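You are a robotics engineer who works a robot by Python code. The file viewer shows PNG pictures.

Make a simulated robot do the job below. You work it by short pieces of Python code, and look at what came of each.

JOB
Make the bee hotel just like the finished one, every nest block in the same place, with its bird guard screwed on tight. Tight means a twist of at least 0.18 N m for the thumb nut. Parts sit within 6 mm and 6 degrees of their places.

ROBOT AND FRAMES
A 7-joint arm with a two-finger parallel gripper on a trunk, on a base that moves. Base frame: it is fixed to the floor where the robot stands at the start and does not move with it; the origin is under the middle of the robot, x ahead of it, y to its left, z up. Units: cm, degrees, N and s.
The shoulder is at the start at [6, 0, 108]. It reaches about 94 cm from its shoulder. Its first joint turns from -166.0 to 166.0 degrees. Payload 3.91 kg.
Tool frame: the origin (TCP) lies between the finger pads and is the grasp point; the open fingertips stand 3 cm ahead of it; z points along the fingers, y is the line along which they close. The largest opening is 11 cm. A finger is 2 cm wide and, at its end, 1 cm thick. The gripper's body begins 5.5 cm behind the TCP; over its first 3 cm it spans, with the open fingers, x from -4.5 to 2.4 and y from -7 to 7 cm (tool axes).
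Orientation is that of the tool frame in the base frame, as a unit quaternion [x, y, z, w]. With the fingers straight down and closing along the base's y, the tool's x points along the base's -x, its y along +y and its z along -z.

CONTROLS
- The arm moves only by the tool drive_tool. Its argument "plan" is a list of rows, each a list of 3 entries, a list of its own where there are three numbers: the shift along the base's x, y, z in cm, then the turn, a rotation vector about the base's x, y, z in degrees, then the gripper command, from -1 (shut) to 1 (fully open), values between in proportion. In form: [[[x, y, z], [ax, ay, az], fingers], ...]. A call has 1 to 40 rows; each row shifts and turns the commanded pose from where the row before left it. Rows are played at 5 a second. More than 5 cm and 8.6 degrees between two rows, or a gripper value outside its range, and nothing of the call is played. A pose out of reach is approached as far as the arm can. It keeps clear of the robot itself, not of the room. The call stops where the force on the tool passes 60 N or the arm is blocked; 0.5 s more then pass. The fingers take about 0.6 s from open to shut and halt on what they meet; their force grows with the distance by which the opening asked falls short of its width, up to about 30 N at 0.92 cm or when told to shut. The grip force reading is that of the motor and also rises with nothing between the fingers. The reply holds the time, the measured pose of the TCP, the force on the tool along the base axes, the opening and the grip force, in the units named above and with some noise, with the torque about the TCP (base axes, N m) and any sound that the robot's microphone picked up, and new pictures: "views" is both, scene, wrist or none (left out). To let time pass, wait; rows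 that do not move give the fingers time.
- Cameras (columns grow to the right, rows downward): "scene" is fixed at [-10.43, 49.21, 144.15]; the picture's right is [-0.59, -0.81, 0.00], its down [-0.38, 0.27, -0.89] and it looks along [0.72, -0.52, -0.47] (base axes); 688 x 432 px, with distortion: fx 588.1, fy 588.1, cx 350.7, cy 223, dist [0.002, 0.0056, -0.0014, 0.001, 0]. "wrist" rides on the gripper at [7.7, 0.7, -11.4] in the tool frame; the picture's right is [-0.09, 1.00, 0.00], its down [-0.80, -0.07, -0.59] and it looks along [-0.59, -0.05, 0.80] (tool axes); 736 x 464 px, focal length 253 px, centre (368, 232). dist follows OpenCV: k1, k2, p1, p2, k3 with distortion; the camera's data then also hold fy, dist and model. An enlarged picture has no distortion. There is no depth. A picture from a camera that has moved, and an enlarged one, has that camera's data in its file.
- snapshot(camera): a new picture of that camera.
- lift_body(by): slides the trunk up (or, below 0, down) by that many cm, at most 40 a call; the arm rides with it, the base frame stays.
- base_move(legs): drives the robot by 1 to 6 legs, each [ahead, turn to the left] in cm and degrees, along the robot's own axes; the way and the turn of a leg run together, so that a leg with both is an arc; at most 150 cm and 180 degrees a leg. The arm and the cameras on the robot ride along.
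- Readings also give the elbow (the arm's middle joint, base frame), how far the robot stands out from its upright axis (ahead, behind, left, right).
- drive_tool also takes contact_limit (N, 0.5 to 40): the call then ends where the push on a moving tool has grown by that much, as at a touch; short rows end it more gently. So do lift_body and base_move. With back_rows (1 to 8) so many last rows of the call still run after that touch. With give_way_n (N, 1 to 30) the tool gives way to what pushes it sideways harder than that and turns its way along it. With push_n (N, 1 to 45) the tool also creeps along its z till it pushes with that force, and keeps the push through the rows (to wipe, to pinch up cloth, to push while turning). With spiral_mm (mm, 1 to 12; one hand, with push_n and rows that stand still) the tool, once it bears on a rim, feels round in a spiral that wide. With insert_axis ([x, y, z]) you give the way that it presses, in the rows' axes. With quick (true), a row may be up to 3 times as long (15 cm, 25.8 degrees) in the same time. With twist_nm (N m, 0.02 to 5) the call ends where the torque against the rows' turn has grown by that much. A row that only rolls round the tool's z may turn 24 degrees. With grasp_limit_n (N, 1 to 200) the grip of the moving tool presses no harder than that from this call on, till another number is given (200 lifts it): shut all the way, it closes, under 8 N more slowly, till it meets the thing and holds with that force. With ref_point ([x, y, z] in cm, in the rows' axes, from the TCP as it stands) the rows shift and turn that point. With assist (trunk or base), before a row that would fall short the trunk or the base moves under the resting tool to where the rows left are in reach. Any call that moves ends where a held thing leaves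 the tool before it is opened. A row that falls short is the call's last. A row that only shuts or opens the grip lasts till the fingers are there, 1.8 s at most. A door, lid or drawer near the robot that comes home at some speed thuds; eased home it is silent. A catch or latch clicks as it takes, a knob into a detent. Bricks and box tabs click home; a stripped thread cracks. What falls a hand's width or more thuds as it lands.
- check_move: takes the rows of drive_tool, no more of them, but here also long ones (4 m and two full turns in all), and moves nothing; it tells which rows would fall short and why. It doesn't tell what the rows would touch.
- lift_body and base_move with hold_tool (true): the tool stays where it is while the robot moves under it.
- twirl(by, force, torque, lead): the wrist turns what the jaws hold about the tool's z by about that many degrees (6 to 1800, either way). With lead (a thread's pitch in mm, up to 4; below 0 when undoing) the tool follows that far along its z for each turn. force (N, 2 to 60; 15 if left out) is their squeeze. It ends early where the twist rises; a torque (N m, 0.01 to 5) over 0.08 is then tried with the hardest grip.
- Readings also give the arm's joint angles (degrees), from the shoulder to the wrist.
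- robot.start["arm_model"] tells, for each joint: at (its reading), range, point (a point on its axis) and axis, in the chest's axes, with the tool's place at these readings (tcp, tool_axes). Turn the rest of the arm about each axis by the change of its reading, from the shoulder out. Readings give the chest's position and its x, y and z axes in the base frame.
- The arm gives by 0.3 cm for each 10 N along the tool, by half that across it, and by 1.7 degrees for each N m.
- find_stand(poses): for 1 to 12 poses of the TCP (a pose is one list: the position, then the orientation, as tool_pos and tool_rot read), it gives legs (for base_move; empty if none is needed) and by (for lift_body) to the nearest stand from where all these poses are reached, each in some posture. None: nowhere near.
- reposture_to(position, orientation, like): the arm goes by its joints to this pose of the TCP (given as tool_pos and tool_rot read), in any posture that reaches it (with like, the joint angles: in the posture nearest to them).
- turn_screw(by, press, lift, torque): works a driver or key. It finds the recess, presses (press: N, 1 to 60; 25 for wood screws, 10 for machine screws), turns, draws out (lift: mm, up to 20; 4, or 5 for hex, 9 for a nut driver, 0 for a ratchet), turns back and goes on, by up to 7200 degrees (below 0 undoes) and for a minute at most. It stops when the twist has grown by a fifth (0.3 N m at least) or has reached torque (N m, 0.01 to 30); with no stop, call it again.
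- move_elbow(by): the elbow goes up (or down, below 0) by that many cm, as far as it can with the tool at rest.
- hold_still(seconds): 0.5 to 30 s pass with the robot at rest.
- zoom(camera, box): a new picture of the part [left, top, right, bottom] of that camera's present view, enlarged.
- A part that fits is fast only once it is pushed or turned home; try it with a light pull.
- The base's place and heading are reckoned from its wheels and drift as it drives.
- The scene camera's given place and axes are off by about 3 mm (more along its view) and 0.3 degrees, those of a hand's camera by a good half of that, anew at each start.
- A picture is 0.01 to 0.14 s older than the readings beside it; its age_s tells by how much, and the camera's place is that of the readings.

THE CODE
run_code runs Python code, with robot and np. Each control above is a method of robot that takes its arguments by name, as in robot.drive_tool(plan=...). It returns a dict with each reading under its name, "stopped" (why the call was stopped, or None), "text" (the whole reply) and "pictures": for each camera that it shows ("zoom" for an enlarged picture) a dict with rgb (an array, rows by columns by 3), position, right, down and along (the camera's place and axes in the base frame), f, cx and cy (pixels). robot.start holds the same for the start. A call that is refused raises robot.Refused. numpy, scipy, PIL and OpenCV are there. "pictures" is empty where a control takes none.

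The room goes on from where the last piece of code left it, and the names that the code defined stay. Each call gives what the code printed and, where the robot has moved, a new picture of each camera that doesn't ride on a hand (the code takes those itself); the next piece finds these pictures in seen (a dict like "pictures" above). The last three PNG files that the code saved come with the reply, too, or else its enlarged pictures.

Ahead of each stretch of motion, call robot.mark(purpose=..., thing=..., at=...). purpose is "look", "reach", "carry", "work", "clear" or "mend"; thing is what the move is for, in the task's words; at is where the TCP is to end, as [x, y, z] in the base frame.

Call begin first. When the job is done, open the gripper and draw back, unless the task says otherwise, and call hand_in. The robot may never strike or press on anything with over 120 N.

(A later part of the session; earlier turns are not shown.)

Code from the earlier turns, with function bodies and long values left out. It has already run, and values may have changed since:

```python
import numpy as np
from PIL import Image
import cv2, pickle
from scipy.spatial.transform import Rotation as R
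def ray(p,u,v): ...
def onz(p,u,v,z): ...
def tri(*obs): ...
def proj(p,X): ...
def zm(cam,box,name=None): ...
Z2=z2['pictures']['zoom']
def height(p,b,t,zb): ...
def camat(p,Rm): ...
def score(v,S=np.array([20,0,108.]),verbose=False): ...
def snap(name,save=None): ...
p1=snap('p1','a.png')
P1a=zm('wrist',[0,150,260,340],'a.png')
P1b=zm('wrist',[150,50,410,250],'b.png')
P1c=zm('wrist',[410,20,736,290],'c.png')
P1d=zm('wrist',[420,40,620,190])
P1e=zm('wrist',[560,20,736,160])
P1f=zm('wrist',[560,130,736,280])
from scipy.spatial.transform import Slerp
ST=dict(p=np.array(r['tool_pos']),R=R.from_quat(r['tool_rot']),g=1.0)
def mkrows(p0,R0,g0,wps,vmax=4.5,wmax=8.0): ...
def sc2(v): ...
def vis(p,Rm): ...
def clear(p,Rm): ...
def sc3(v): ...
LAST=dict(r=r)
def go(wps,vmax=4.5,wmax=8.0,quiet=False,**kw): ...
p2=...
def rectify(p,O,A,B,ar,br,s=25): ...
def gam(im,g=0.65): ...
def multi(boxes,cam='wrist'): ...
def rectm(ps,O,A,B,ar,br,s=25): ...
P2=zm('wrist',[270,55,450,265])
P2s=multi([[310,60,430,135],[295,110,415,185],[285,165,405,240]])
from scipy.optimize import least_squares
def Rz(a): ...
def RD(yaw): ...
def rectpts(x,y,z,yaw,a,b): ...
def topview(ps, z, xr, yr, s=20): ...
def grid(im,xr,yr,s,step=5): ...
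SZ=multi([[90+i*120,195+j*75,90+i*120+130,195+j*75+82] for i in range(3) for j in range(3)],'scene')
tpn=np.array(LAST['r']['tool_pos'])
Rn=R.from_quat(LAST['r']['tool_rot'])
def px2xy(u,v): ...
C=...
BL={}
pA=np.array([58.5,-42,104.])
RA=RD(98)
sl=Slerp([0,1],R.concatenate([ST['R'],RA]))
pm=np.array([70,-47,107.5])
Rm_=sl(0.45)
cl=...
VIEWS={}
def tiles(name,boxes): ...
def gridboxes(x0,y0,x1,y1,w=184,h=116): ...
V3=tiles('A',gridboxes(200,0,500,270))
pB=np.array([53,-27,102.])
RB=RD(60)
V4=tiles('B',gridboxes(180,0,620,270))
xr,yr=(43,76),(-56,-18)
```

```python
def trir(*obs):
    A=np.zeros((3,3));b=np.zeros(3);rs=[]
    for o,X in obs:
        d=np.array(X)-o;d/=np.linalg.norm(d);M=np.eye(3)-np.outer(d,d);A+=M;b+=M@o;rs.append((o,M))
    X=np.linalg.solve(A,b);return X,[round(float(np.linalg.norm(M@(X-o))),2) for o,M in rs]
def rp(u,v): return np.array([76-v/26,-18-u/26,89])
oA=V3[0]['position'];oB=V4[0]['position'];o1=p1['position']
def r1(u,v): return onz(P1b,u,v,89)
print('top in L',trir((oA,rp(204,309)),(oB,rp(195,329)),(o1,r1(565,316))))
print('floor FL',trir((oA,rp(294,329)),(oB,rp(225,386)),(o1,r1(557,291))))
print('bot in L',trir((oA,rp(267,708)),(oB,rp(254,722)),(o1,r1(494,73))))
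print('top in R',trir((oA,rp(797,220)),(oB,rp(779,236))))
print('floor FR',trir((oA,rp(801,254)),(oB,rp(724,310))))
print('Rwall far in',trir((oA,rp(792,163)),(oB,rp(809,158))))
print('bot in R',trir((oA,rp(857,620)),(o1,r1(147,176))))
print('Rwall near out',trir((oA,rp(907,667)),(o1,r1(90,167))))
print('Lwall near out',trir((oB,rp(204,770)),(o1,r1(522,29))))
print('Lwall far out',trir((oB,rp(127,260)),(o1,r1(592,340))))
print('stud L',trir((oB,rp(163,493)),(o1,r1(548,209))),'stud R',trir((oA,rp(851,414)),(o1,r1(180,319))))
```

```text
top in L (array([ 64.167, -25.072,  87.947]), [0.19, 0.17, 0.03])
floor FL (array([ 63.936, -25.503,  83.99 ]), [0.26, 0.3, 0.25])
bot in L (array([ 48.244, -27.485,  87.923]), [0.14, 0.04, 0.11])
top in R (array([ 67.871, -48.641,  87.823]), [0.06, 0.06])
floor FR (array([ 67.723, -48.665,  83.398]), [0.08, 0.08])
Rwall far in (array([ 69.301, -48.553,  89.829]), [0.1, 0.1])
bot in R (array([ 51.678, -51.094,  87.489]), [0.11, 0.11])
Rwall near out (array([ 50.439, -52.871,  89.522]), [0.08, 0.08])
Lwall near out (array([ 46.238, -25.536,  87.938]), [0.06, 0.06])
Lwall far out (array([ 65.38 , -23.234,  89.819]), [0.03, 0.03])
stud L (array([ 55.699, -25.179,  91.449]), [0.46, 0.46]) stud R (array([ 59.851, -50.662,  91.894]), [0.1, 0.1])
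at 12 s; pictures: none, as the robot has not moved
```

```python
src='''
CT=np.array([7.7,0.7,-11.4])
_a=np.array([-0.5912,-0.0520,0.8048]);_r=np.array([-0.0875,0.9962,0.0]);_a/=np.linalg.norm(_a);_r-=_a*(_r@_a);_r/=np.linalg.norm(_r)
CR=np.array([_r,np.cross(_a,_r),_a])     # rows: camera axes in tool frame
MOUNT=np.zeros(6)                        # shift (camera axes, cm), turn (camera axes, deg)
def campose(p,m=None,d=None):
    m=MOUNT if m is None else m
    A=np.array([p['right'],p['down'],p['along']],float);U,_,Vt=np.linalg.svd(A);A=U@Vt
    o=np.array(p['position'],float)+m[:3]@A
    A=R.from_rotvec(m[3:],degrees=True).as_matrix().T@A
    if d is not None: o=o+d[:3];A=A@R.from_rotvec(d[3:],degrees=True).as_matrix().T
    return o,A
def toolpose(p):
    A=np.array([p['right'],p['down'],p['along']],float);U,_,Vt=np.linalg.svd(A);A=U@Vt
    M=A.T@CR
    return np.array(p['position'])-M@CT,R.from_matrix(M)
def cal(p,m=None,d=None):
    o,A=campose(p,m,d);q=dict(p);q.update(position=o,right=A[0],down=A[1],along=A[2]);return q
def hits(o,X,boxes,eps=0.04):
    # boxes: (centre, Rmatrix, half); True where the sight line o->X is blocked
    out=np.zeros(len(X),bool)
    for c,M,h in boxes:
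        h=np.array(h)-eps;oo=(o-c)@M;dd=(X-o)@M
        with np.errstate(divide='ignore',invalid='ignore'):
            t1=(-h-oo)/dd;t2=(h-oo)/dd
        tn=np.nanmax(np.minimum(t1,t2),1);tf=np.nanmin(np.maximum(t1,t2),1)
        out|=(tn<tf)&(tn<0.999)&(tf>0)
    return out
def handboxes(p,w):
    t,Rm=toolpose(p);M=Rm.as_matrix();bs=[]
    for s in(-1,1):
        bs.append((t+M@[0,s*(w/2+.5),1.5],M,[1.25,.75,1.75]));bs.append((t+M@[0,s*(w/2+.75),-2.3],M,[1.35,1.05,3.3]))
    bs.append((t+M@[0,0,-8],M,[2.1,7.6,2.9]))
    return bs
def observe(view,edges,boxes,rad=0.25,step=0.35,m=None,d=None,thr=5,hand=True,trim=0.25):
    ps=[cal(p,m,d) for p in view['ps']] if hand else view['ps']
    ps=sorted(ps,key=lambda p:-p['f']);o=np.array(ps[0]['position'])
    if 'sm' not in view: view['sm']={}
    bx=list(boxes)+(handboxes(view['ps'][0],view['r']['grip_width']) if hand else [])
    obs=[]
    for ei,(a,b) in enumerate(edges):
        L=np.linalg.norm(b-a);n=max(2,int((L-2*trim)/step));ts=np.linspace(trim/L,1-trim/L,n);X=a+(b-a)*ts[:,None]
        ok=~hits(o,X,bx)&((X-o)@ps[0]['along']>1)
        if hand:
            uv=proj(dict(ps[0],f=253.3,fy=253.3,cx=368,cy=232),X);ok&=uv[:,1]<(263-(uv[:,0]-185)*0.065)
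        done=~ok
        for p in ps:
            if p['f']<400 and len(ps)>1: continue
            if done.all(): break
            h,w=p['rgb'].shape[:2];uv=proj(p,X);tv=proj(p,X+(b-a)/L*0.05)-uv;tv/=np.linalg.norm(tv,axis=1)[:,None];nv=np.stack([-tv[:,1],tv[:,0]],1)
            for i in np.where(~done)[0]:
                k=max(3,rad*p['f']/((X[i]-o)@p['along']))
                if not(k+3<uv[i,0]<w-k-4 and k+3<uv[i,1]<h-k-4): continue
                done[i]=True
                key=id(p['rgb'])
                if key not in view['sm']: view['sm'][key]=cv2.GaussianBlur(np.sqrt(p['rgb'].astype(np.float32))*16,(0,0),0.8)
                s=np.arange(-k,k+.01,.5);P=uv[i]+s[:,None,None]*nv[i]+np.arange(-3,3.1,1.5)[None,:,None]*tv[i]-0.5
                pr=cv2.remap(view['sm'][key],P[...,0].astype(np.float32),P[...,1].astype(np.float32),cv2.INTER_LINEAR).mean(1)
                g=np.linalg.norm(pr[2:]-pr[:-2],axis=1);gw=g*(1-0.4*(s[1:-1]/k)**2);j=int(np.argmax(gw))
                if g[j]<thr or j==0 or j==len(g)-1: continue
                den=g[j-1]-2*g[j]+g[j+1];dj=np.clip(0.5*(g[j-1]-g[j+1])/den,-1,1) if den<0 else 0
                q=uv[i]+(s[j+1]+dj*.5)*nv[i]
                obs.append((ei,(q[0]-p['cx'])/p['f'],(q[1]-p['cy'])/p['f'],np.linalg.norm(X[i]-o)))
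    return np.array(obs).reshape(-1,4)
def resid(o,A,edges,obs):
    E=np.array(edges)[obs[:,0].astype(int)];n=np.cross(E[:,0]-o,E[:,1]-o);n/=np.linalg.norm(n,axis=1)[:,None]
    d=np.c_[obs[:,1:3],np.ones(len(obs))]@A;d/=np.linalg.norm(d,axis=1)[:,None]
    return (n*d).sum(1)*obs[:,3]
def T2(x,y,yaw):
    M=Rz(yaw).as_matrix();return (lambda u,v,z: M@np.array([u,v,0.])+[x,y,z]),M
def frame_model(q):
    x,y,yaw,H,W,t,zs,zt,zf=q[:9];T,M=T2(x,y,yaw);h=H/2;w=W/2;E=[]
    for s in(1,-1):
        E+=[(T(-h-t,s*w,zs),T(h+t,s*w,zs)),(T(-h-t,s*(w+t),zs),T(h+t,s*(w+t),zs)),(T(-h,s*w,zf),T(h,s*w,zf)),
            (T(s*h,-w,zt),T(s*h,w,zt)),(T(s*h,-w,zf),T(s*h,w,zf)),(T(s*(h+t),-w,zt),T(s*(h+t),w,zt)),
            (T(-h-t,s*w,zs),T(-h-t,s*(w+t),zs)),(T(h+t,s*w,zs),T(h+t,s*(w+t),zs))]
    B=[(T(0,s*(w+t/2),(zs+81)/2),M,[h+t,t/2,(zs-81)/2]) for s in(1,-1)]+[(T(s*(h+t/2),0,(zt+81)/2),M,[t/2,w,(zt-81)/2]) for s in(1,-1)]
    return E,B
def overlay(p,edges,obs=None,g=.8):
    im=gam(p['rgb'],g).copy()
    for a,b in edges:
        if min((a-p['position'])@p['along'],(b-p['position'])@p['along'])<1: continue
        uv=(proj(p,[a,b])-.5)*16
        if np.abs(uv).max()<1e6: cv2.line(im,tuple(uv[0].astype(int).tolist()),tuple(uv[1].astype(int).tolist()),(0,255,255),1,cv2.LINE_AA,4)
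    if obs is not None:
        for e,x,y,_ in obs: cv2.circle(im,(int((x*p['f']+p['cx']-.5)*16),int((y*p['f']+p['cy']-.5)*16)),16,(255,0,0),-1,cv2.LINE_AA,4)
    return im
'''
exec(src)
VIEWS['1']=dict(ps=[p1,P1b,P1c,P1d,P1e,P1f],r=dict(grip_width=11.))
for n in('A','B'): print(n,toolpose(VIEWS[n]['ps'][0])[0],VIEWS[n]['r']['tool_pos'],(toolpose(VIEWS[n]['ps'][0])[1]*R.from_quat(VIEWS[n]['r']['tool_rot']).inv()).as_rotvec(degrees=True))
FQ=np.array([57.95,-38.1,8.4,16.1,23.9,1.5,89.7,87.7,82.6])
names=['A','B','1']
def fitframe(FQ,m,rads,ds=None):
    ds=np.zeros((len(names),6)) if ds is None else ds
    for rad in rads:
        E,B=frame_model(FQ);O=[observe(VIEWS[n],E,B,rad,m=m,d=ds[i],thr=3) for i,n in enumerate(names)]
        def f(x):
            E,_=frame_model(x[:9]);dd=x[15:].reshape(-1,6)
            return np.concatenate([resid(*campose(VIEWS[n]['ps'][0],x[9:15],dd[i]),E,O[i])/0.06 for i,n in enumerate(names)]+[x[9:12]/.15*.5,x[12:15]/.15*.5,(dd/np.array([.05]*3+[.08]*3)).ravel()*.7])
        s=least_squares(f,np.r_[FQ,m,ds.ravel()],loss='soft_l1');FQ=s.x[:9];m=s.x[9:15];ds=s.x[15:].reshape(-1,6)
        print(rad,[len(o) for o in O],np.median(np.abs(s.fun))*.06,FQ,m)
    return FQ,m,ds,O
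FQ,m,ds,O=fitframe(FQ,np.zeros(6),[.5,.35,.2,.15]);print(ds)
E,B=frame_model(FQ)
for i,n in enumerate(names):
    rr=resid(*campose(VIEWS[n]['ps'][0],m,ds[i]),E,O[i]);print(n,{int(e):(int((O[i][:,0]==e).sum()),round(float(np.median(rr[O[i][:,0]==e])),2)) for e in np.unique(O[i][:,0])})
Image.fromarray(overlay(cal(V3[2],m,ds[0]),E,O[0])).save('a.png')
Image.fromarray(overlay(cal(V4[4],m,ds[1]),E,O[1])).save('b.png')
Image.fromarray(overlay(cal(P1b,m,ds[2]),E,O[2])).save('c.png')
```

```text
A [ 58.438 -41.938 104.24 ] [58.3, -42.01, 104.17] [ 0.156 -0.131 -0.04 ]
B [ 52.974 -27.072 102.044] [52.99, -27.01, 101.93] [ 0.202  0.02  -0.009]
0.5 [565, 302, 496] 0.02917021953601668 [ 58.493 -37.306   8.19   16.186  23.585   1.533  90.099  88.168  83.351] [-0.321  0.788  0.295 -0.049 -0.078  0.356]
0.35 [531, 294, 473] 0.02625223583465239 [ 58.555 -37.299   8.244  16.212  23.599   1.539  90.058  88.126  83.318] [-0.323  0.777  0.294 -0.085 -0.131  0.252]
0.2 [537, 298, 471] 0.024419469097146387 [ 58.58  -37.3     8.26   16.231  23.615   1.543  90.017  88.086  83.273] [-0.332  0.781  0.295 -0.067 -0.14   0.235]
0.15 [544, 298, 475] 0.022214661619449894 [ 58.619 -37.307   8.272  16.245  23.628   1.546  89.988  88.054  83.242] [-0.347  0.784  0.295 -0.046 -0.156  0.204]
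[[ 0.067 -0.013 -0.046  0.021 -0.088  0.037]
 [-0.107  0.171  0.055 -0.291  0.009 -0.192]
 [ 0.011 -0.078 -0.005  1.485 -0.167  0.032]]
A {2: (36, 0.03), 3: (60, 0.04), 4: (66, -0.01), 5: (46, -0.02), 8: (53, -0.04), 9: (50, 0.03), 10: (43, -0.02), 11: (60, -0.09), 12: (66, 0.01), 13: (60, 0.01), 14: (2, 0.02), 15: (2, 0.06)}
B {0: (53, 0.02), 1: (53, -0.0), 2: (44, 0.0), 3: (25, 0.03), 4: (45, 0.01), 5: (22, -0.04), 6: (2, -0.01), 7: (2, -0.06), 11: (28, 0.02), 13: (24, -0.02)}
1 {0: (53, -0.01), 1: (53, -0.0), 3: (39, 0.01), 4: (42, 0.02), 5: (43, -0.08), 6: (1, -0.11), 7: (2, -0.0), 8: (37, 0.02), 9: (38, -0.01), 10: (33, 0.0), 11: (66, 0.1), 13: (66, -0.06), 14: (2, -0.05)}
at 12 s; pictures: a.png, b.png, c.png
```

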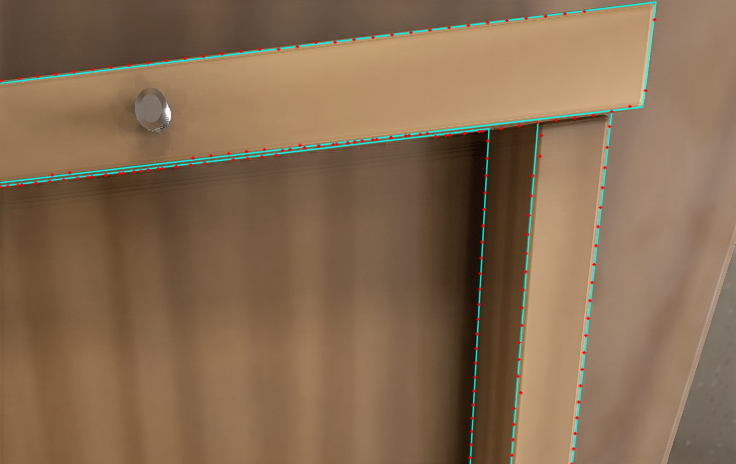

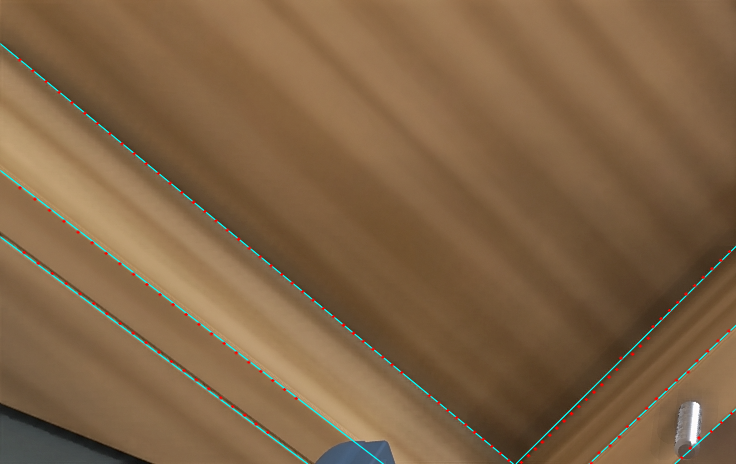

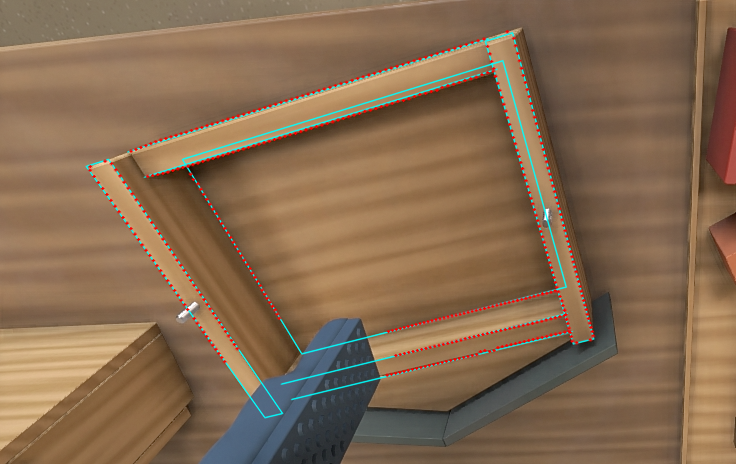

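```python
def FT(q):
    M=(Rz(q[2])*R.from_rotvec([q[9],q[10],0],degrees=True)).as_matrix();c=np.array([q[0],q[1],88.])
    return (lambda u,v,z: M@np.array([u,v,z-88.])+c),M
def frame_model(q):
    x,y,yaw,H,W,t,zs,zt,zf=q[:9];T,M=FT(q);h=H/2;w=W/2;E=[]
    for s in(1,-1):
        E+=[(T(-h-t,s*w,zs),T(h+t,s*w,zs)),(T(-h-t,s*(w+t),zs),T(h+t,s*(w+t),zs)),(T(-h,s*w,zf),T(h,s*w,zf)),
            (T(s*h,-w,zt),T(s*h,w,zt)),(T(s*h,-w,zf),T(s*h,w,zf)),(T(s*(h+t),-w,zt),T(s*(h+t),w,zt)),
            (T(-h-t,s*w,zs),T(-h-t,s*(w+t),zs)),(T(h+t,s*w,zs),T(h+t,s*(w+t),zs))]
    B=[(T(0,s*(w+t/2),(zs+81)/2),M,[h+t,t/2,(zs-81)/2]) for s in(1,-1)]+[(T(s*(h+t/2),0,(zt+81)/2),M,[t/2,w,(zt-81)/2]) for s in(1,-1)]
    return E,B
def fitframe(FQ,m,rads,ds=None,O=None):
    ds=np.zeros((len(names),6)) if ds is None else ds;k=len(FQ)
    for rad in rads:
        if rad: E,B=frame_model(FQ);O=[observe(VIEWS[n],E,B,rad,m=m,d=ds[i],thr=3) for i,n in enumerate(names)]
        def f(x):
            E,_=frame_model(x[:k]);dd=x[k+6:].reshape(-1,6)
            r=np.concatenate([resid(*campose(VIEWS[n]['ps'][0],x[k:k+6],dd[i]),E,O[i])/0.05 for i,n in enumerate(names)])
            r=np.sign(r)*np.sqrt(2*(np.sqrt(1+r*r)-1))*0.3
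            return np.concatenate([r,x[k:k+3]/.15,x[k+3:k+6]/.15,(dd/np.array([.05]*3+[.1]*3)).ravel()])
        s=least_squares(f,np.r_[FQ,m,ds.ravel()]);FQ=s.x[:k];m=s.x[k:k+6];ds=s.x[k+6:].reshape(-1,6)
        print(rad,[len(o) for o in O],round(s.cost,1),FQ,m)
    return FQ,m,ds,O
FQ2,m2,ds2,O2=fitframe(np.r_[FQ,0,0],np.zeros(6),[0,.25,.15],O=O);print(ds2)
E,B=frame_model(FQ2)
for i,n in enumerate(names):
    rr=resid(*campose(VIEWS[n]['ps'][0],m2,ds2[i]),E,O2[i]);print(n,{int(e):(int((O2[i][:,0]==e).sum()),round(float(np.median(rr[O2[i][:,0]==e])),2)) for e in np.unique(O2[i][:,0])})
_=zm('scene',[400,215,520,305],'a.png')
```

```text
0 [544, 298, 475] 43.3 [ 58.013 -37.894   8.532  16.597  24.286   1.586  89.133  87.214  82.315
  -0.476   0.402] [ 0.06  -0.01  -0.007  0.107  0.144  0.113]
0.25 [578, 311, 511] 49.2 [ 58.001 -37.896   8.52   16.577  24.284   1.579  89.174  87.27   82.35
  -0.476   0.31 ] [ 0.067 -0.001 -0.     0.111  0.133  0.103]
0.15 [573, 300, 508] 39.5 [ 58.003 -37.892   8.521  16.562  24.278   1.58   89.205  87.287  82.38
  -0.452   0.327] [0.072 0.005 0.004 0.105 0.131 0.095]
[[ 0.006  0.001  0.007 -0.009 -0.01   0.023]
 [-0.016 -0.002 -0.006 -0.054  0.044 -0.015]
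 [ 0.01   0.    -0.001  0.073 -0.04  -0.007]]
A {2: (30, 0.08), 3: (67, 0.04), 4: (67, -0.0), 5: (67, -0.02), 8: (54, -0.03), 9: (51, 0.03), 10: (45, -0.05), 11: (67, -0.1), 12: (67, 0.0), 13: (52, 0.01), 14: (3, 0.02), 15: (3, 0.07)}
B {0: (54, 0.03), 1: (53, -0.01), 2: (31, -0.03), 3: (32, 0.02), 4: (47, 0.01), 5: (24, -0.05), 6: (3, -0.03), 7: (3, 0.01), 11: (29, 0.02), 13: (24, -0.02)}
1 {0: (54, -0.01), 1: (54, -0.0), 3: (42, 0.01), 4: (46, 0.0), 5: (43, -0.05), 6: (3, -0.1), 7: (3, -0.03), 8: (42, 0.01), 9: (43, -0.0), 10: (41, 0.01), 11: (67, 0.12), 13: (67, -0.04), 14: (3, -0.07)}
at 12 s; pictures: a.png
```

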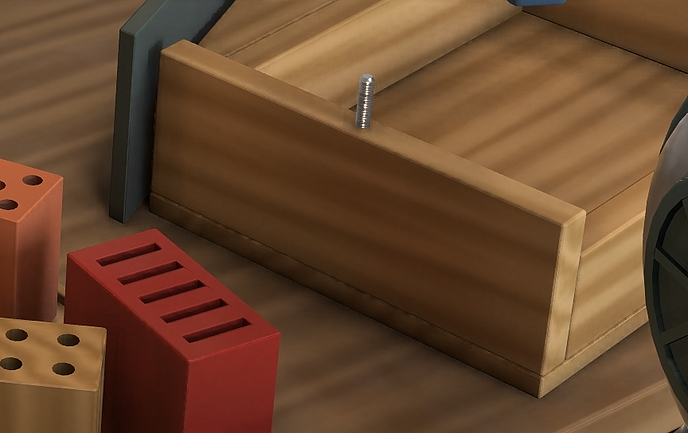

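```python
def frame_model(q):
    x,y,yaw,H,W,t,zs,zt,zf=q[:9];tt,tb,zb,e1,e2=q[11:16];T,M=FT(q);h=H/2;w=W/2;E=[]
    for s in(1,-1):
        z2,t2=(zt,tt) if s>0 else (zb,tb)
        E+=[(T(-h-e2,s*w,zs),T(h+e1,s*w,zs)),(T(-h-e2,s*(w+t),zs),T(h+e1,s*(w+t),zs)),(T(-h,s*w,zf),T(h,s*w,zf)),
            (T(s*h,-w,z2),T(s*h,w,z2)),(T(s*h,-w,zf),T(s*h,w,zf)),(T(s*(h+t2),-w,z2),T(s*(h+t2),w,z2)),
            (T(-h-e2,s*w,zs),T(-h-e2,s*(w+t),zs)),(T(h+e1,s*w,zs),T(h+e1,s*(w+t),zs))]
    B=[(T(0,s*(w+t/2),(zs+81)/2),M,[h+t,t/2,(zs-81)/2]) for s in(1,-1)]+[(T(s*(h+t/2),0,(zt+81)/2),M,[t/2,w,(zt-81)/2]) for s in(1,-1)]
    return E,B
FQ3,m3,ds3,O3=fitframe(np.r_[FQ2,1.5,1.5,87.3,1.5,1.5],m2,[0,.2,.12],O=O2);print(ds3)
E,B=frame_model(FQ3)
for i,n in enumerate(names):
    rr=resid(*campose(VIEWS[n]['ps'][0],m3,ds3[i]),E,O3[i]);print(n,{int(e):(int((O3[i][:,0]==e).sum()),round(float(np.median(rr[O3[i][:,0]==e])),2)) for e in np.unique(O3[i][:,0])})
Image.fromarray(gam(V3[6]['rgb'])).save('a.png')
Image.fromarray(gam(zm('wrist',[340,40,460,140])['rgb'])).save('b.png')
Image.fromarray(gam(zm('wrist',[220,150,340,250])['rgb'])).save('c.png')
```

```text
0 [573, 300, 508] 33.5 [ 58.025 -37.88    8.537  16.567  24.273   1.597  89.18   87.293  82.368
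  -0.444   0.486   1.513   1.614  87.387   1.528   1.637] [0.091 0.013 0.01  0.124 0.13  0.074]
0.2 [573, 297, 508] 37.7 [ 58.032 -37.873   8.536  16.548  24.245   1.598  89.214  87.324  82.407
  -0.486   0.501   1.503   1.617  87.422   1.528   1.637] [0.085 0.025 0.019 0.126 0.128 0.071]
0.12 [555, 301, 508] 28.0 [ 58.037 -37.871   8.537  16.511  24.222   1.596  89.26   87.374  82.469
  -0.482   0.521   1.501   1.636  87.36    1.526   1.643] [0.084 0.033 0.024 0.124 0.12  0.061]
[[-0.003  0.001  0.009 -0.001 -0.02   0.044]
 [-0.007 -0.003 -0.012 -0.062  0.049 -0.027]
 [ 0.01   0.002  0.004  0.072 -0.033 -0.007]]
A {2: (27, 0.08), 3: (67, 0.01), 4: (67, -0.01), 5: (67, 0.02), 8: (54, -0.02), 9: (51, 0.02), 10: (44, -0.04), 11: (52, -0.04), 12: (67, -0.02), 13: (53, 0.04), 14: (3, -0.01), 15: (3, 0.04)}
B {0: (54, 0.02), 1: (53, 0.0), 2: (32, -0.03), 3: (32, 0.0), 4: (47, 0.01), 5: (24, -0.01), 6: (3, -0.01), 7: (3, 0.05), 11: (29, -0.01), 13: (24, 0.01)}
1 {0: (54, -0.02), 1: (54, 0.01), 3: (42, -0.01), 4: (46, -0.0), 5: (43, -0.1), 6: (3, -0.08), 7: (3, 0.01), 8: (42, 0.02), 9: (43, -0.01), 10: (41, 0.01), 11: (67, 0.08), 13: (67, -0.03), 14: (3, -0.08)}
at 12 s; pictures: a.png, b.png, c.png
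```

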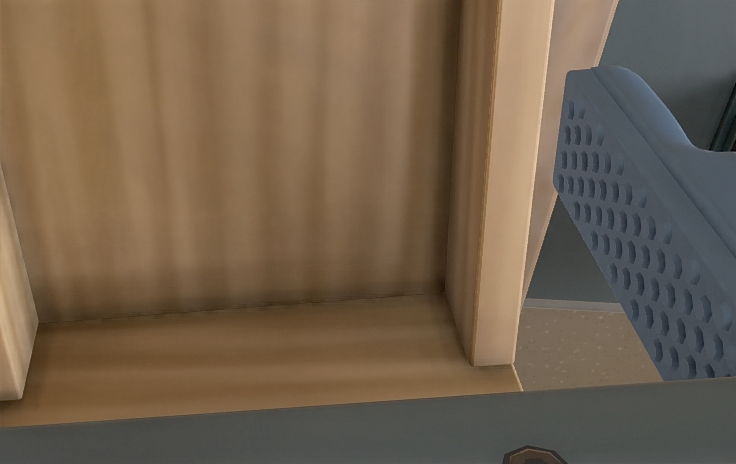

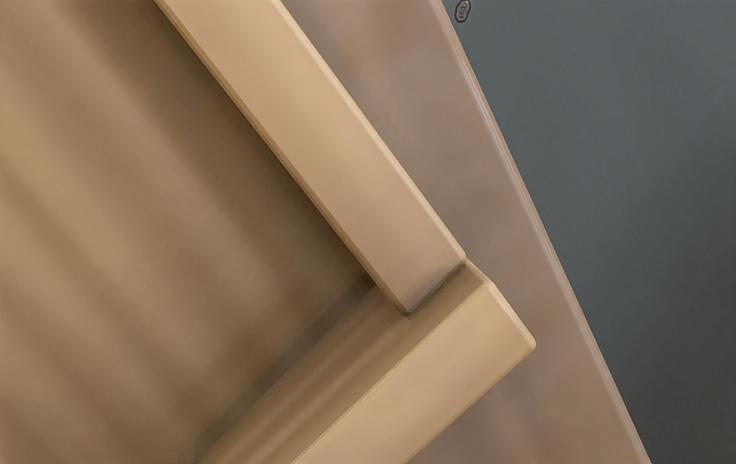

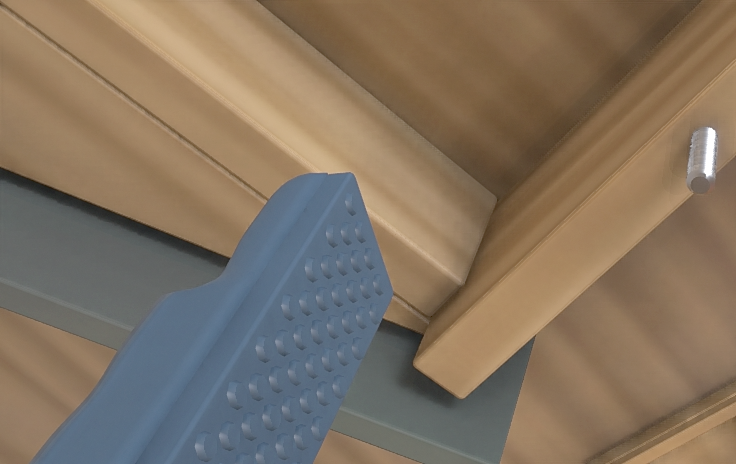

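```python
def gw(w): return float(2*w/11.0-1)
b=BL['woodR']
r=go([(np.r_[b['xy'],96.],RD(b['yaw']),gw(5.6))])
V5=tiles('h_woodR',gridboxes(150,0,620,270))
Image.fromarray(V5[0]['rgb']).save('a.png')
src2='''
def block_model(x,y,z,yaw,a,b,h=6.4,tilt=(0,0),bottom=False):
    M=(R.from_rotvec([tilt[0],tilt[1],0],degrees=True)*Rz(yaw)).as_matrix();c=np.array([x,y,z])
    P=[c+M@[u,v,0] for u,v in((-a/2,-b/2),(a/2,-b/2),(a/2,b/2),(-a/2,b/2))];Q=[p-M[:,2]*h for p in P]
    E=[(P[i],P[(i+1)%4]) for i in range(4)]+[(P[i],Q[i]) for i in range(4)]
    if bottom: E+=[(Q[i],Q[(i+1)%4]) for i in range(4)]
    return E,[(c-M[:,2]*h/2,M,[a/2,b/2,h/2])]
'''
exec(src2)
E,B=block_model(*b['xy'],88.7,b['yaw'],7.8,3.85,bottom=True)
Zt=zm('wrist',[260,40,480,240]);Image.fromarray(overlay(Zt,E)).save('b.png');Image.fromarray(Zt['rgb']).save('c.png')
```

```text
t 14.0 stop None pos [52.85, -3.54, 95.81] err [-0.094  0.307 -0.19 ] rerr [-0.043  0.106 -0.16 ] F [0.5, -0.4, -0.3] w 5.61 0.1 J [-8.6, 11.4, -3.3, 138.1, 1.2, 30.6, -41.0]
at 14 s; pictures: scene, a.png, b.png, c.png
```

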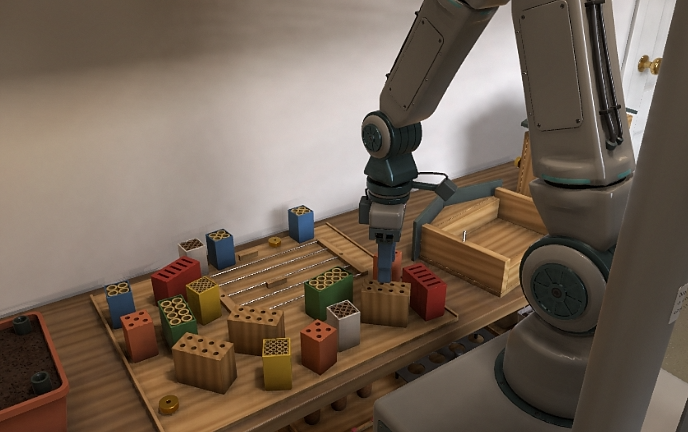

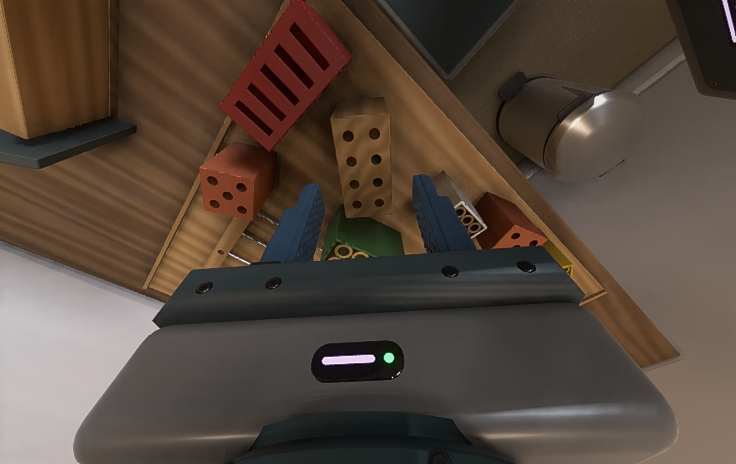

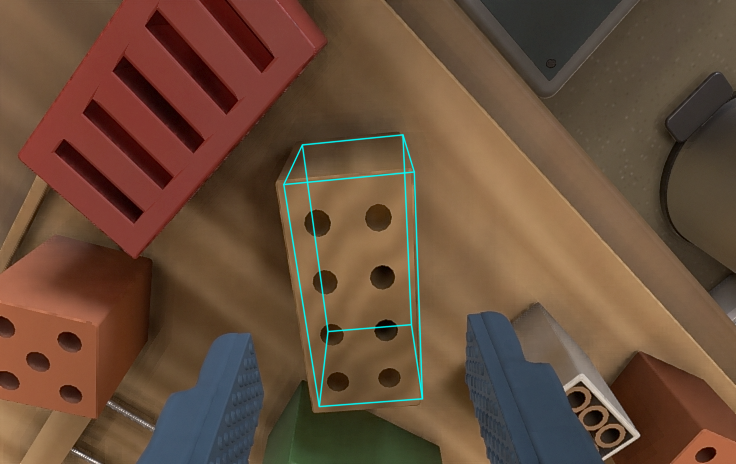

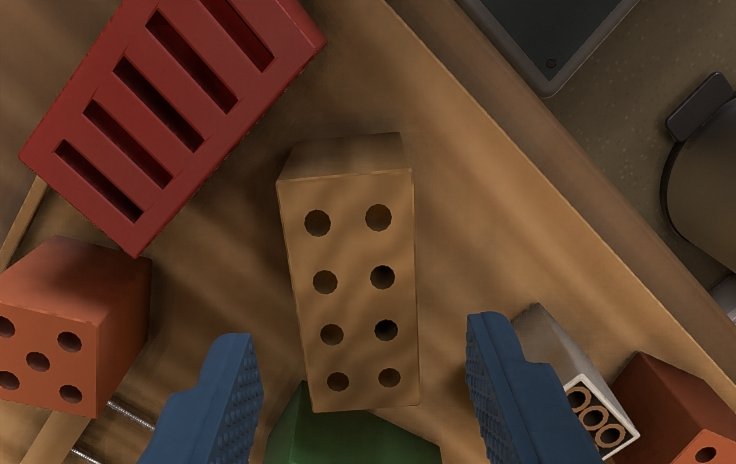

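```python
print('cmd',ST['p'],'pic',toolpose(V5[0])[0],toolpose(V5[-1])[0],'reading',LAST['r']['tool_pos'])
for n in('A','B'):print(n,VIEWS[n]['cmd'][0],toolpose(VIEWS[n]['ps'][0])[0]-VIEWS[n]['cmd'][0])
bn=['woodR','redR','orangeR','whiteF','orangeF','greenR']
def allmodel(x):
    q=np.r_[x[:9],0,0,x[5],x[5],x[7],x[5],x[5]];E,B=frame_model(q)
    s,l,zt,h=x[9:13]
    for i,k in enumerate(bn):
        e,b=block_model(x[13+3*i],x[14+3*i],zt,x[15+3*i],l if BL[k]['long'] else s,s,h,bottom=True);E=E+e;B=B+b
    return E,B
def bundle(model,x,m,names,rads,ds=None,prior=None,sp=.05,sr=.1,thr=3):
    ds=np.zeros((len(names),6)) if ds is None else ds;k=len(x)
    for rad in rads:
        E,B=model(x);O=[observe(VIEWS[n],E,B,rad,m=m,d=ds[i],thr=thr) for i,n in enumerate(names)]
        def f(y):
            E,_=model(y[:k]);dd=y[k+6:].reshape(-1,6)
            r=np.concatenate([resid(*campose(VIEWS[n]['ps'][0],y[k:k+6],dd[i]),E,O[i])/0.05 for i,n in enumerate(names)])
            r=np.sign(r)*np.sqrt(np.log1p(r*r))*0.4
            return np.concatenate([r,y[k:k+3]/.15,y[k+3:k+6]/.15,(dd/np.array([sp]*3+[sr]*3)).ravel(),prior(y[:k]) if prior else []])
        s=least_squares(f,np.r_[x,m,ds.ravel()],max_nfev=25);x=s.x[:k];m=s.x[k:k+6];ds=s.x[k+6:].reshape(-1,6)
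        print(rad,[len(o) for o in O],round(s.cost,1),x[:13],m)
    return x,m,ds,O
x0=np.r_[FQ3[:9],3.88,7.8,88.8,6.4,np.concatenate([np.r_[BL[k]['xy'],BL[k]['yaw']] for k in bn])]
nm=['A','B','1','h_woodR']
xa,ma,dsa,Oa=bundle(allmodel,x0,m3,nm,[.4,.25,.15,.12])
print(dsa);print(xa[13:].reshape(-1,3))
E,B=allmodel(xa)
Image.fromarray(overlay(cal(Zt,ma,dsa[3]),E,Oa[3])).save('a.png')
Image.fromarray(overlay(cal(P1d,ma,dsa[2]),E,Oa[2])).save('b.png')
```

```text
cmd [52.944 -3.847 96.   ] pic [52.83  -3.845 95.835] [52.83  -3.845 95.835] reading [52.85, -3.54, 95.81]
A [ 58.5 -42.  104. ] [-0.062  0.062  0.24 ]
B [ 53. -27. 102.] [-0.026 -0.072  0.044]
0.4 [574, 393, 1143, 504] 113.4 [ 57.98  -37.862   8.675  16.165  24.13    1.542  89.784  87.952  83.128
   3.832   7.811  89.465   6.355] [ 0.041  0.086  0.064  0.033  0.128 -0.046]
0.25 [579, 383, 1160, 483] 93.6 [ 57.973 -37.868   8.688  16.156  24.135   1.54   89.793  87.962  83.141
   3.832   7.814  89.472   6.367] [ 0.048  0.087  0.064  0.049  0.121 -0.055]
0.15 [582, 369, 1088, 476] 56.7 [ 57.983 -37.869   8.687  16.142  24.125   1.532  89.822  87.982  83.156
   3.837   7.817  89.475   6.351] [ 0.032  0.092  0.069  0.05   0.127 -0.051]
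0.12 [578, 367, 1131, 475] 53.9 [ 57.986 -37.869   8.699  16.139  24.125   1.529  89.83   87.987  83.159
   3.838   7.817  89.473   6.339] [ 0.028  0.095  0.07   0.052  0.128 -0.05 ]
[[-0.016 -0.006 -0.043 -0.081 -0.008  0.071]
 [ 0.     0.023  0.017  0.037 -0.009 -0.007]
 [-0.005  0.001  0.037 -0.014 -0.022 -0.013]
 [ 0.02  -0.018 -0.011  0.025  0.022  0.001]]
[[ 52.908  -4.018  44.494]
 [ 51.865 -11.514  -8.026]
 [ 61.301 -11.08   24.59 ]
 [ 51.906   5.199  -3.796]
 [ 49.819  11.239  16.386]
 [ 60.708   2.15  -80.718]]
at 14 s; pictures: a.png, b.png
```

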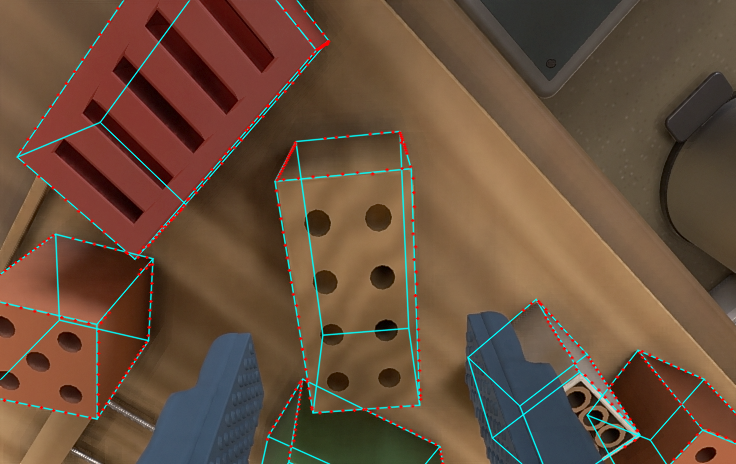

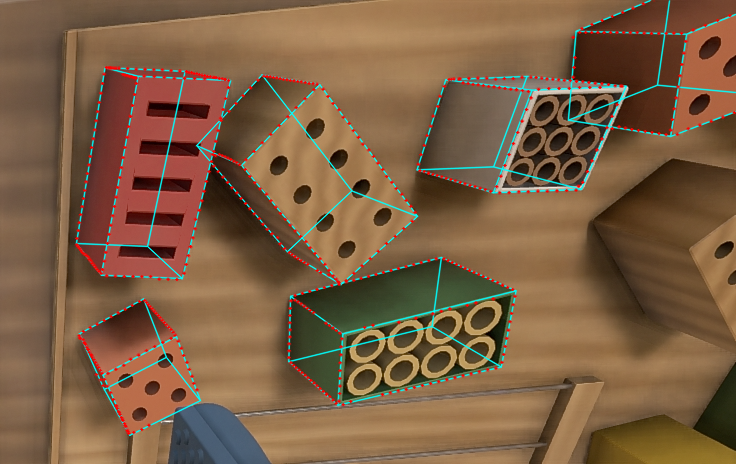

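```python
MOUNT[:]=ma
Zf_=zm('wrist',[280,150,460,265])
t,Rm=toolpose(Zf_);w=LAST['r']['grip_width']
Ef=[]
for s in(-1,1):
    P=[t+Rm.apply(q) for q in((1,s*w/2,-2),(1,s*w/2,3),(-1,s*w/2,3),(-1,s*w/2,-2))];Ef+=[(P[0],P[1]),(P[1],P[2]),(P[2],P[3]),(P[1],t+Rm.apply((1,s*(w/2+1),3)))]
Image.fromarray(overlay(cal(Zf_),Ef,g=.6)).save('a.png')
```

```text
at 14 s; pictures: a.png
```

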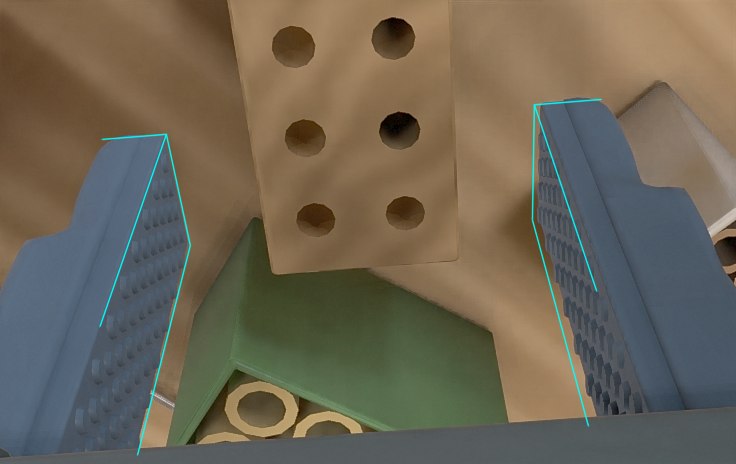

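```python
SB,LB,ZT,HB=3.845,7.83,89.47,6.36
FR=xa[:9].copy()   # x,y,yaw,H,W,t,zs,zt,zf
def F2W(d,l,z=0):
    # d: distance from the top wall, l: distance from the left wall (seen from the front, roof up)
    return Rz(FR[2]).apply([FR[3]/2-d,FR[4]/2-l,0])+[FR[0],FR[1],z]
def W2F(p):
    q=Rz(-FR[2]).apply([p[0]-FR[0],p[1]-FR[1],0]);return np.array([FR[3]/2-q[0],FR[4]/2-q[1]])
def poserr(p):
    t,Rm=toolpose(p);return t-ST['p'],(Rm*ST['R'].inv()).as_rotvec(degrees=True)
e,er=poserr(V5[0]);print(e,er)
BL['woodR'].update(xy=xa[13:15],yaw=xa[15])
b=BL['woodR'];depth=1.25
tgt=np.r_[b['xy'],ZT+3-depth]
robot.mark(purpose='reach',thing='wood nest block',at=list(map(float,tgt)))
r=go([(tgt-e,RD(b['yaw']),None,2.5),(tgt-e,None)])
pg=snap('g');print('at grasp',toolpose(pg)[0]-tgt,poserr(pg))
r=go([(ST['p'],None,gw(3.2)),(ST['p'],None)])
Vg=tiles('g_woodR',gridboxes(270,60,460,270))
print(poserr(Vg[0]))
Image.fromarray(zm('wrist',[240,70,500,270])['rgb']).save('a.png')
```

```text
[-0.115  0.002 -0.165] [-0.079 -0.108 -0.139]
t 14.9 stop None pos [52.83, -3.8, 91.33] err [-0.192  0.22  -0.055] rerr [0.063 0.149 0.023] F [0.1, -0.1, 0.7] w 5.61 0.0 J [-7.3, 18.4, -2.6, 139.4, 2.4, 22.3, -42.8]
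at grasp [ 0.062 -0.046  0.265] (array([-0.052, -0.044,  0.099]), array([0.168, 0.091, 0.06 ]))
t 15.6 stop None pos [52.83, -3.78, 91.32] err [-0.192  0.24  -0.065] rerr [0.063 0.149 0.023] F [-0.4, 0.1, 0.1] w 3.89 20.0 J [-7.3, 18.3, -2.6, 139.4, 2.4, 22.3, -42.8]
(array([-0.054, -0.025,  0.098]), array([0.158, 0.098, 0.067]))
at 16 s; pictures: scene, a.png
```

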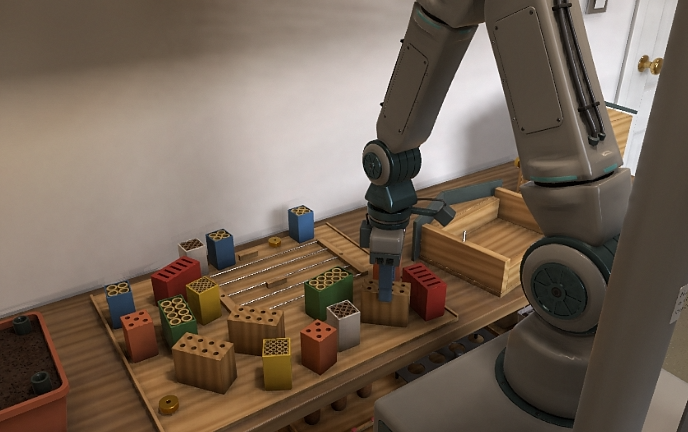

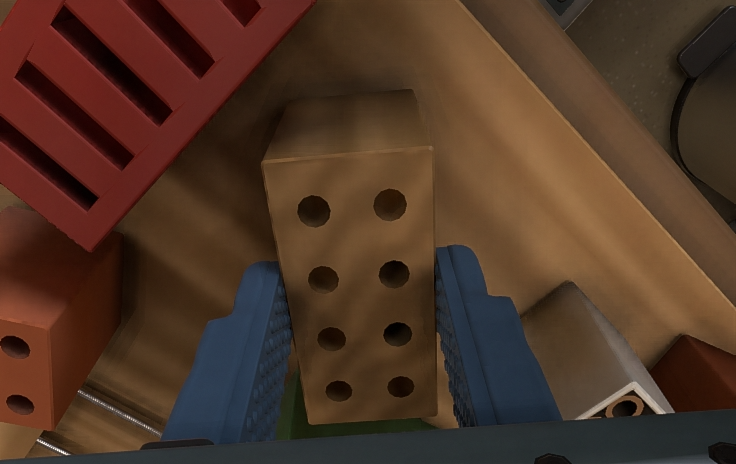

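```python
E,B=allmodel(xa)
def viewfix(view,E,B,rads=(.3,.15),sp=.3,sr=.1,d0=None):
    d=np.zeros(6) if d0 is None else d0
    for rad in rads:
        O=observe(view,E,B,rad,d=d,thr=3)
        def f(d):
            r=resid(*campose(view['ps'][0],None,d),E,O)/.05
            return np.r_[np.sign(r)*np.sqrt(np.log1p(r*r))*0.4,d/np.array([sp]*3+[sr]*3)]
        d=least_squares(f,d).x
    return d,len(O)
VIEWS['g_woodR']['ps']+=multi(gridboxes(60,0,620,270))
E2=E[16+12:];print('view g fix',viewfix(VIEWS['g_woodR'],E2,B))
print('view h fix',viewfix(VIEWS['h_woodR'],E2,B))
def inhand(view,long,along_x=True,x0=None,show=None):
    t,Rm=toolpose(view['ps'][0]);a,b=((LB,SB) if along_x else (SB,LB)) if long else (SB,SB)
    def model(x):
        Rb=Rm*R.from_rotvec(x[3:],degrees=True);M=Rb.as_matrix();c=t+Rm.apply(x[:3])
        P=[c+M@[u,v,0] for u,v in((-a/2,-b/2),(a/2,-b/2),(a/2,b/2),(-a/2,b/2))];Q=[p+M[:,2]*HB for p in P]
        return [(P[i],P[(i+1)%4]) for i in range(4)]+[(P[i],Q[i]) for i in(1,2)]+[(Q[1],Q[2])],[(c+M[:,2]*HB/2,M,[a/2,b/2,HB/2])]
    x=np.array(x0 if x0 is not None else [0,0,2.,0,0,0],float);xp=x.copy()
    for rad in(.3,.15,.1):
        E,B=model(x);O=observe(view,E,B,rad,step=.15,thr=3,trim=.2)
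        def f(x):
            r=resid(*campose(view['ps'][0]),model(x)[0],O)/.03
            return np.r_[np.sign(r)*np.sqrt(np.log1p(r*r))*0.4,(x-xp)/np.array([.3,.1,.15,.3,.7,1])]
        x=least_squares(f,x).x
    if show is not None: Image.fromarray(overlay(cal(zm('wrist',[250,80,480,270])),model(x)[0],O)).save(show)
    return x,len(O)
print(inhand(VIEWS['g_woodR'],True,x0=[0,0,toolpose(Vg[0])[0][2]-ZT,0,0,0],show='a.png'),toolpose(Vg[0])[0][2]-ZT)
hov=F2W(1.95+.2,3.95+.2,99.3)
robot.mark(purpose='carry',thing='wood nest block',at=list(map(float,F2W(2.0,4.0,91.5))))
p0=ST['p'].copy()
r=go([(p0+[0,0,7.3],None),(p0+(hov-p0)*[.12,.12,0]+[0,0,10],RD(b['yaw']+6)),(np.r_[hov[:2],101.3],RD(FR[2]+90)),(hov,None),(hov,None)])
Vh=tiles('c1',gridboxes(130,0,620,270))
print(poserr(Vh[0]),inhand(VIEWS['c1'],True,show='b.png'))
Image.fromarray(Vh[0]['rgb']).save('c.png')
```

```text
view g fix (array([-0.024, -0.086, -0.007,  0.002, -0.012, -0.001]), 275)
view h fix (array([ 0.022, -0.022, -0.015,  0.042,  0.029,  0.002]), 388)
(array([-0.059,  0.016,  2.07 , -0.101, -0.094,  0.11 ]), 150) 2.0132991688668653
t 17.4 stop stopped in row 7: the held thing left the tool; the commanded pose is now the measured one pos [57.16, -14.82, 101.08] err [0. 0. 0.] rerr [0. 0. 0.] F [-0.5, -0.1, 0.1] w 3.2 0.0 J [3.2, 10.9, -10.3, 126.1, 3.2, 43.5, -84.6]
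(array([ 0.135, -0.037,  0.174]), array([ 0.127, -0.062, -0.096])) (array([-0.106,  0.03 ,  1.989,  0.03 , -0.058,  0.052]), 27)
at 17 s; pictures: scene, a.png, b.png, c.png
```

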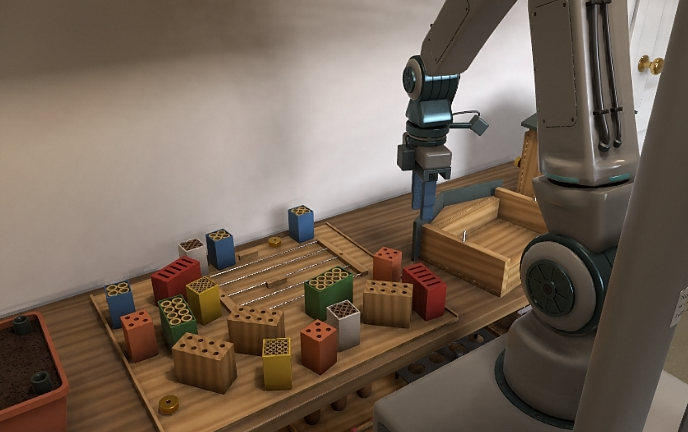

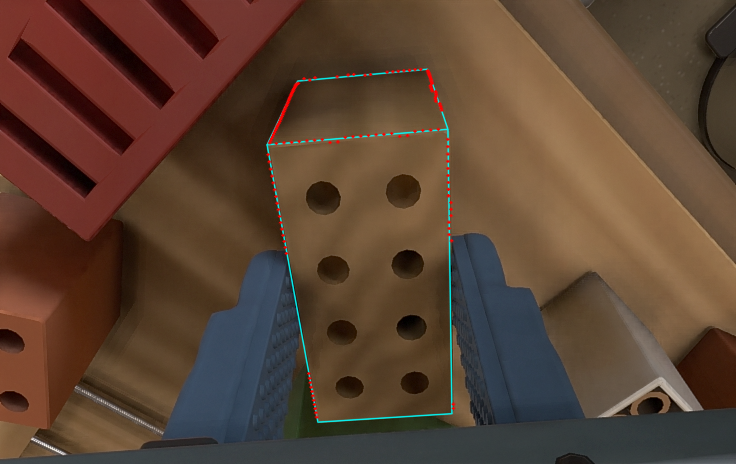

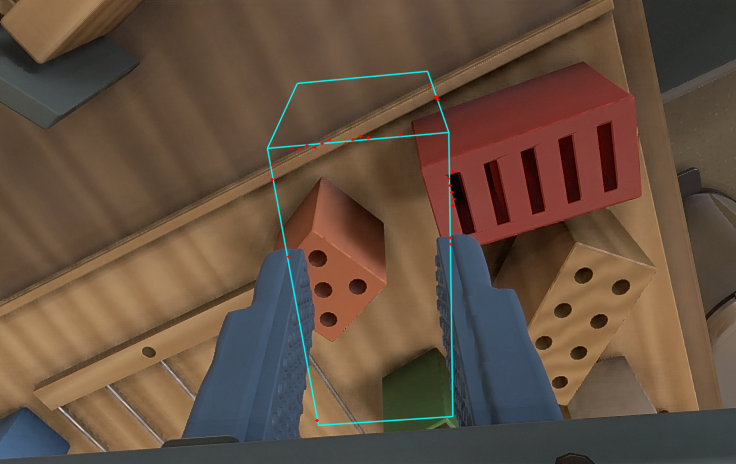

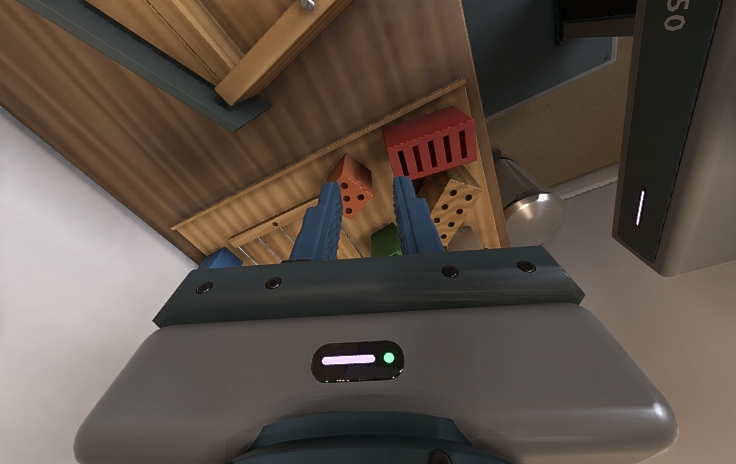

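```python
print(LAST['r']['text'])
xr,yr=(44,66),(-16,10)
SZ2=multi([[340,260,460,340]],'scene')
a=gam(topview(SZ2,88.7,xr,yr,24),.8);b_=gam(topview([Z2]+SZ,88.7,xr,yr,24),.8)
Image.fromarray(np.hstack([grid(a,xr,yr,24),grid(b_,xr,yr,24)])).save('a.png')
Image.fromarray(SZ2[0]['rgb']).save('b.png')
```

```text
time_s: 17.4
tool_pos: [57.16, -14.82, 101.08]
tool_rot: [-0.56, 0.828, 0.002, 0.0]
wrist_force: [-0.5, -0.1, 0.1]
torque: [0.0, 0.0, -0.02]
grip_width: 3.2
gripper_force: 0.0
joint angles: [3.2, 10.9, -10.3, 126.1, 3.2, 43.5, -84.6]
elbow: [31.24, -7.79, 144.51]
joints allow a turn about the tool's z of: [320.0, -90.0]
trunk travel left (down, up): [-52.5, 8.5]
robot x, y, heading: [14.6, -6.25, -1.0]
stands out: [48.6, 25.0, 25.8, 25.8]
chest position: [14.79, -6.05, 107.95]
chest axes: [[0.9999, -0.0147, 0.0002], [0.0147, 0.9999, -0.0007], [-0.0002, 0.0007, 1.0]]
stopped in row 7: the held thing left the tool; the commanded pose is now the measured one
at 17 s; pictures: a.png, b.png
```

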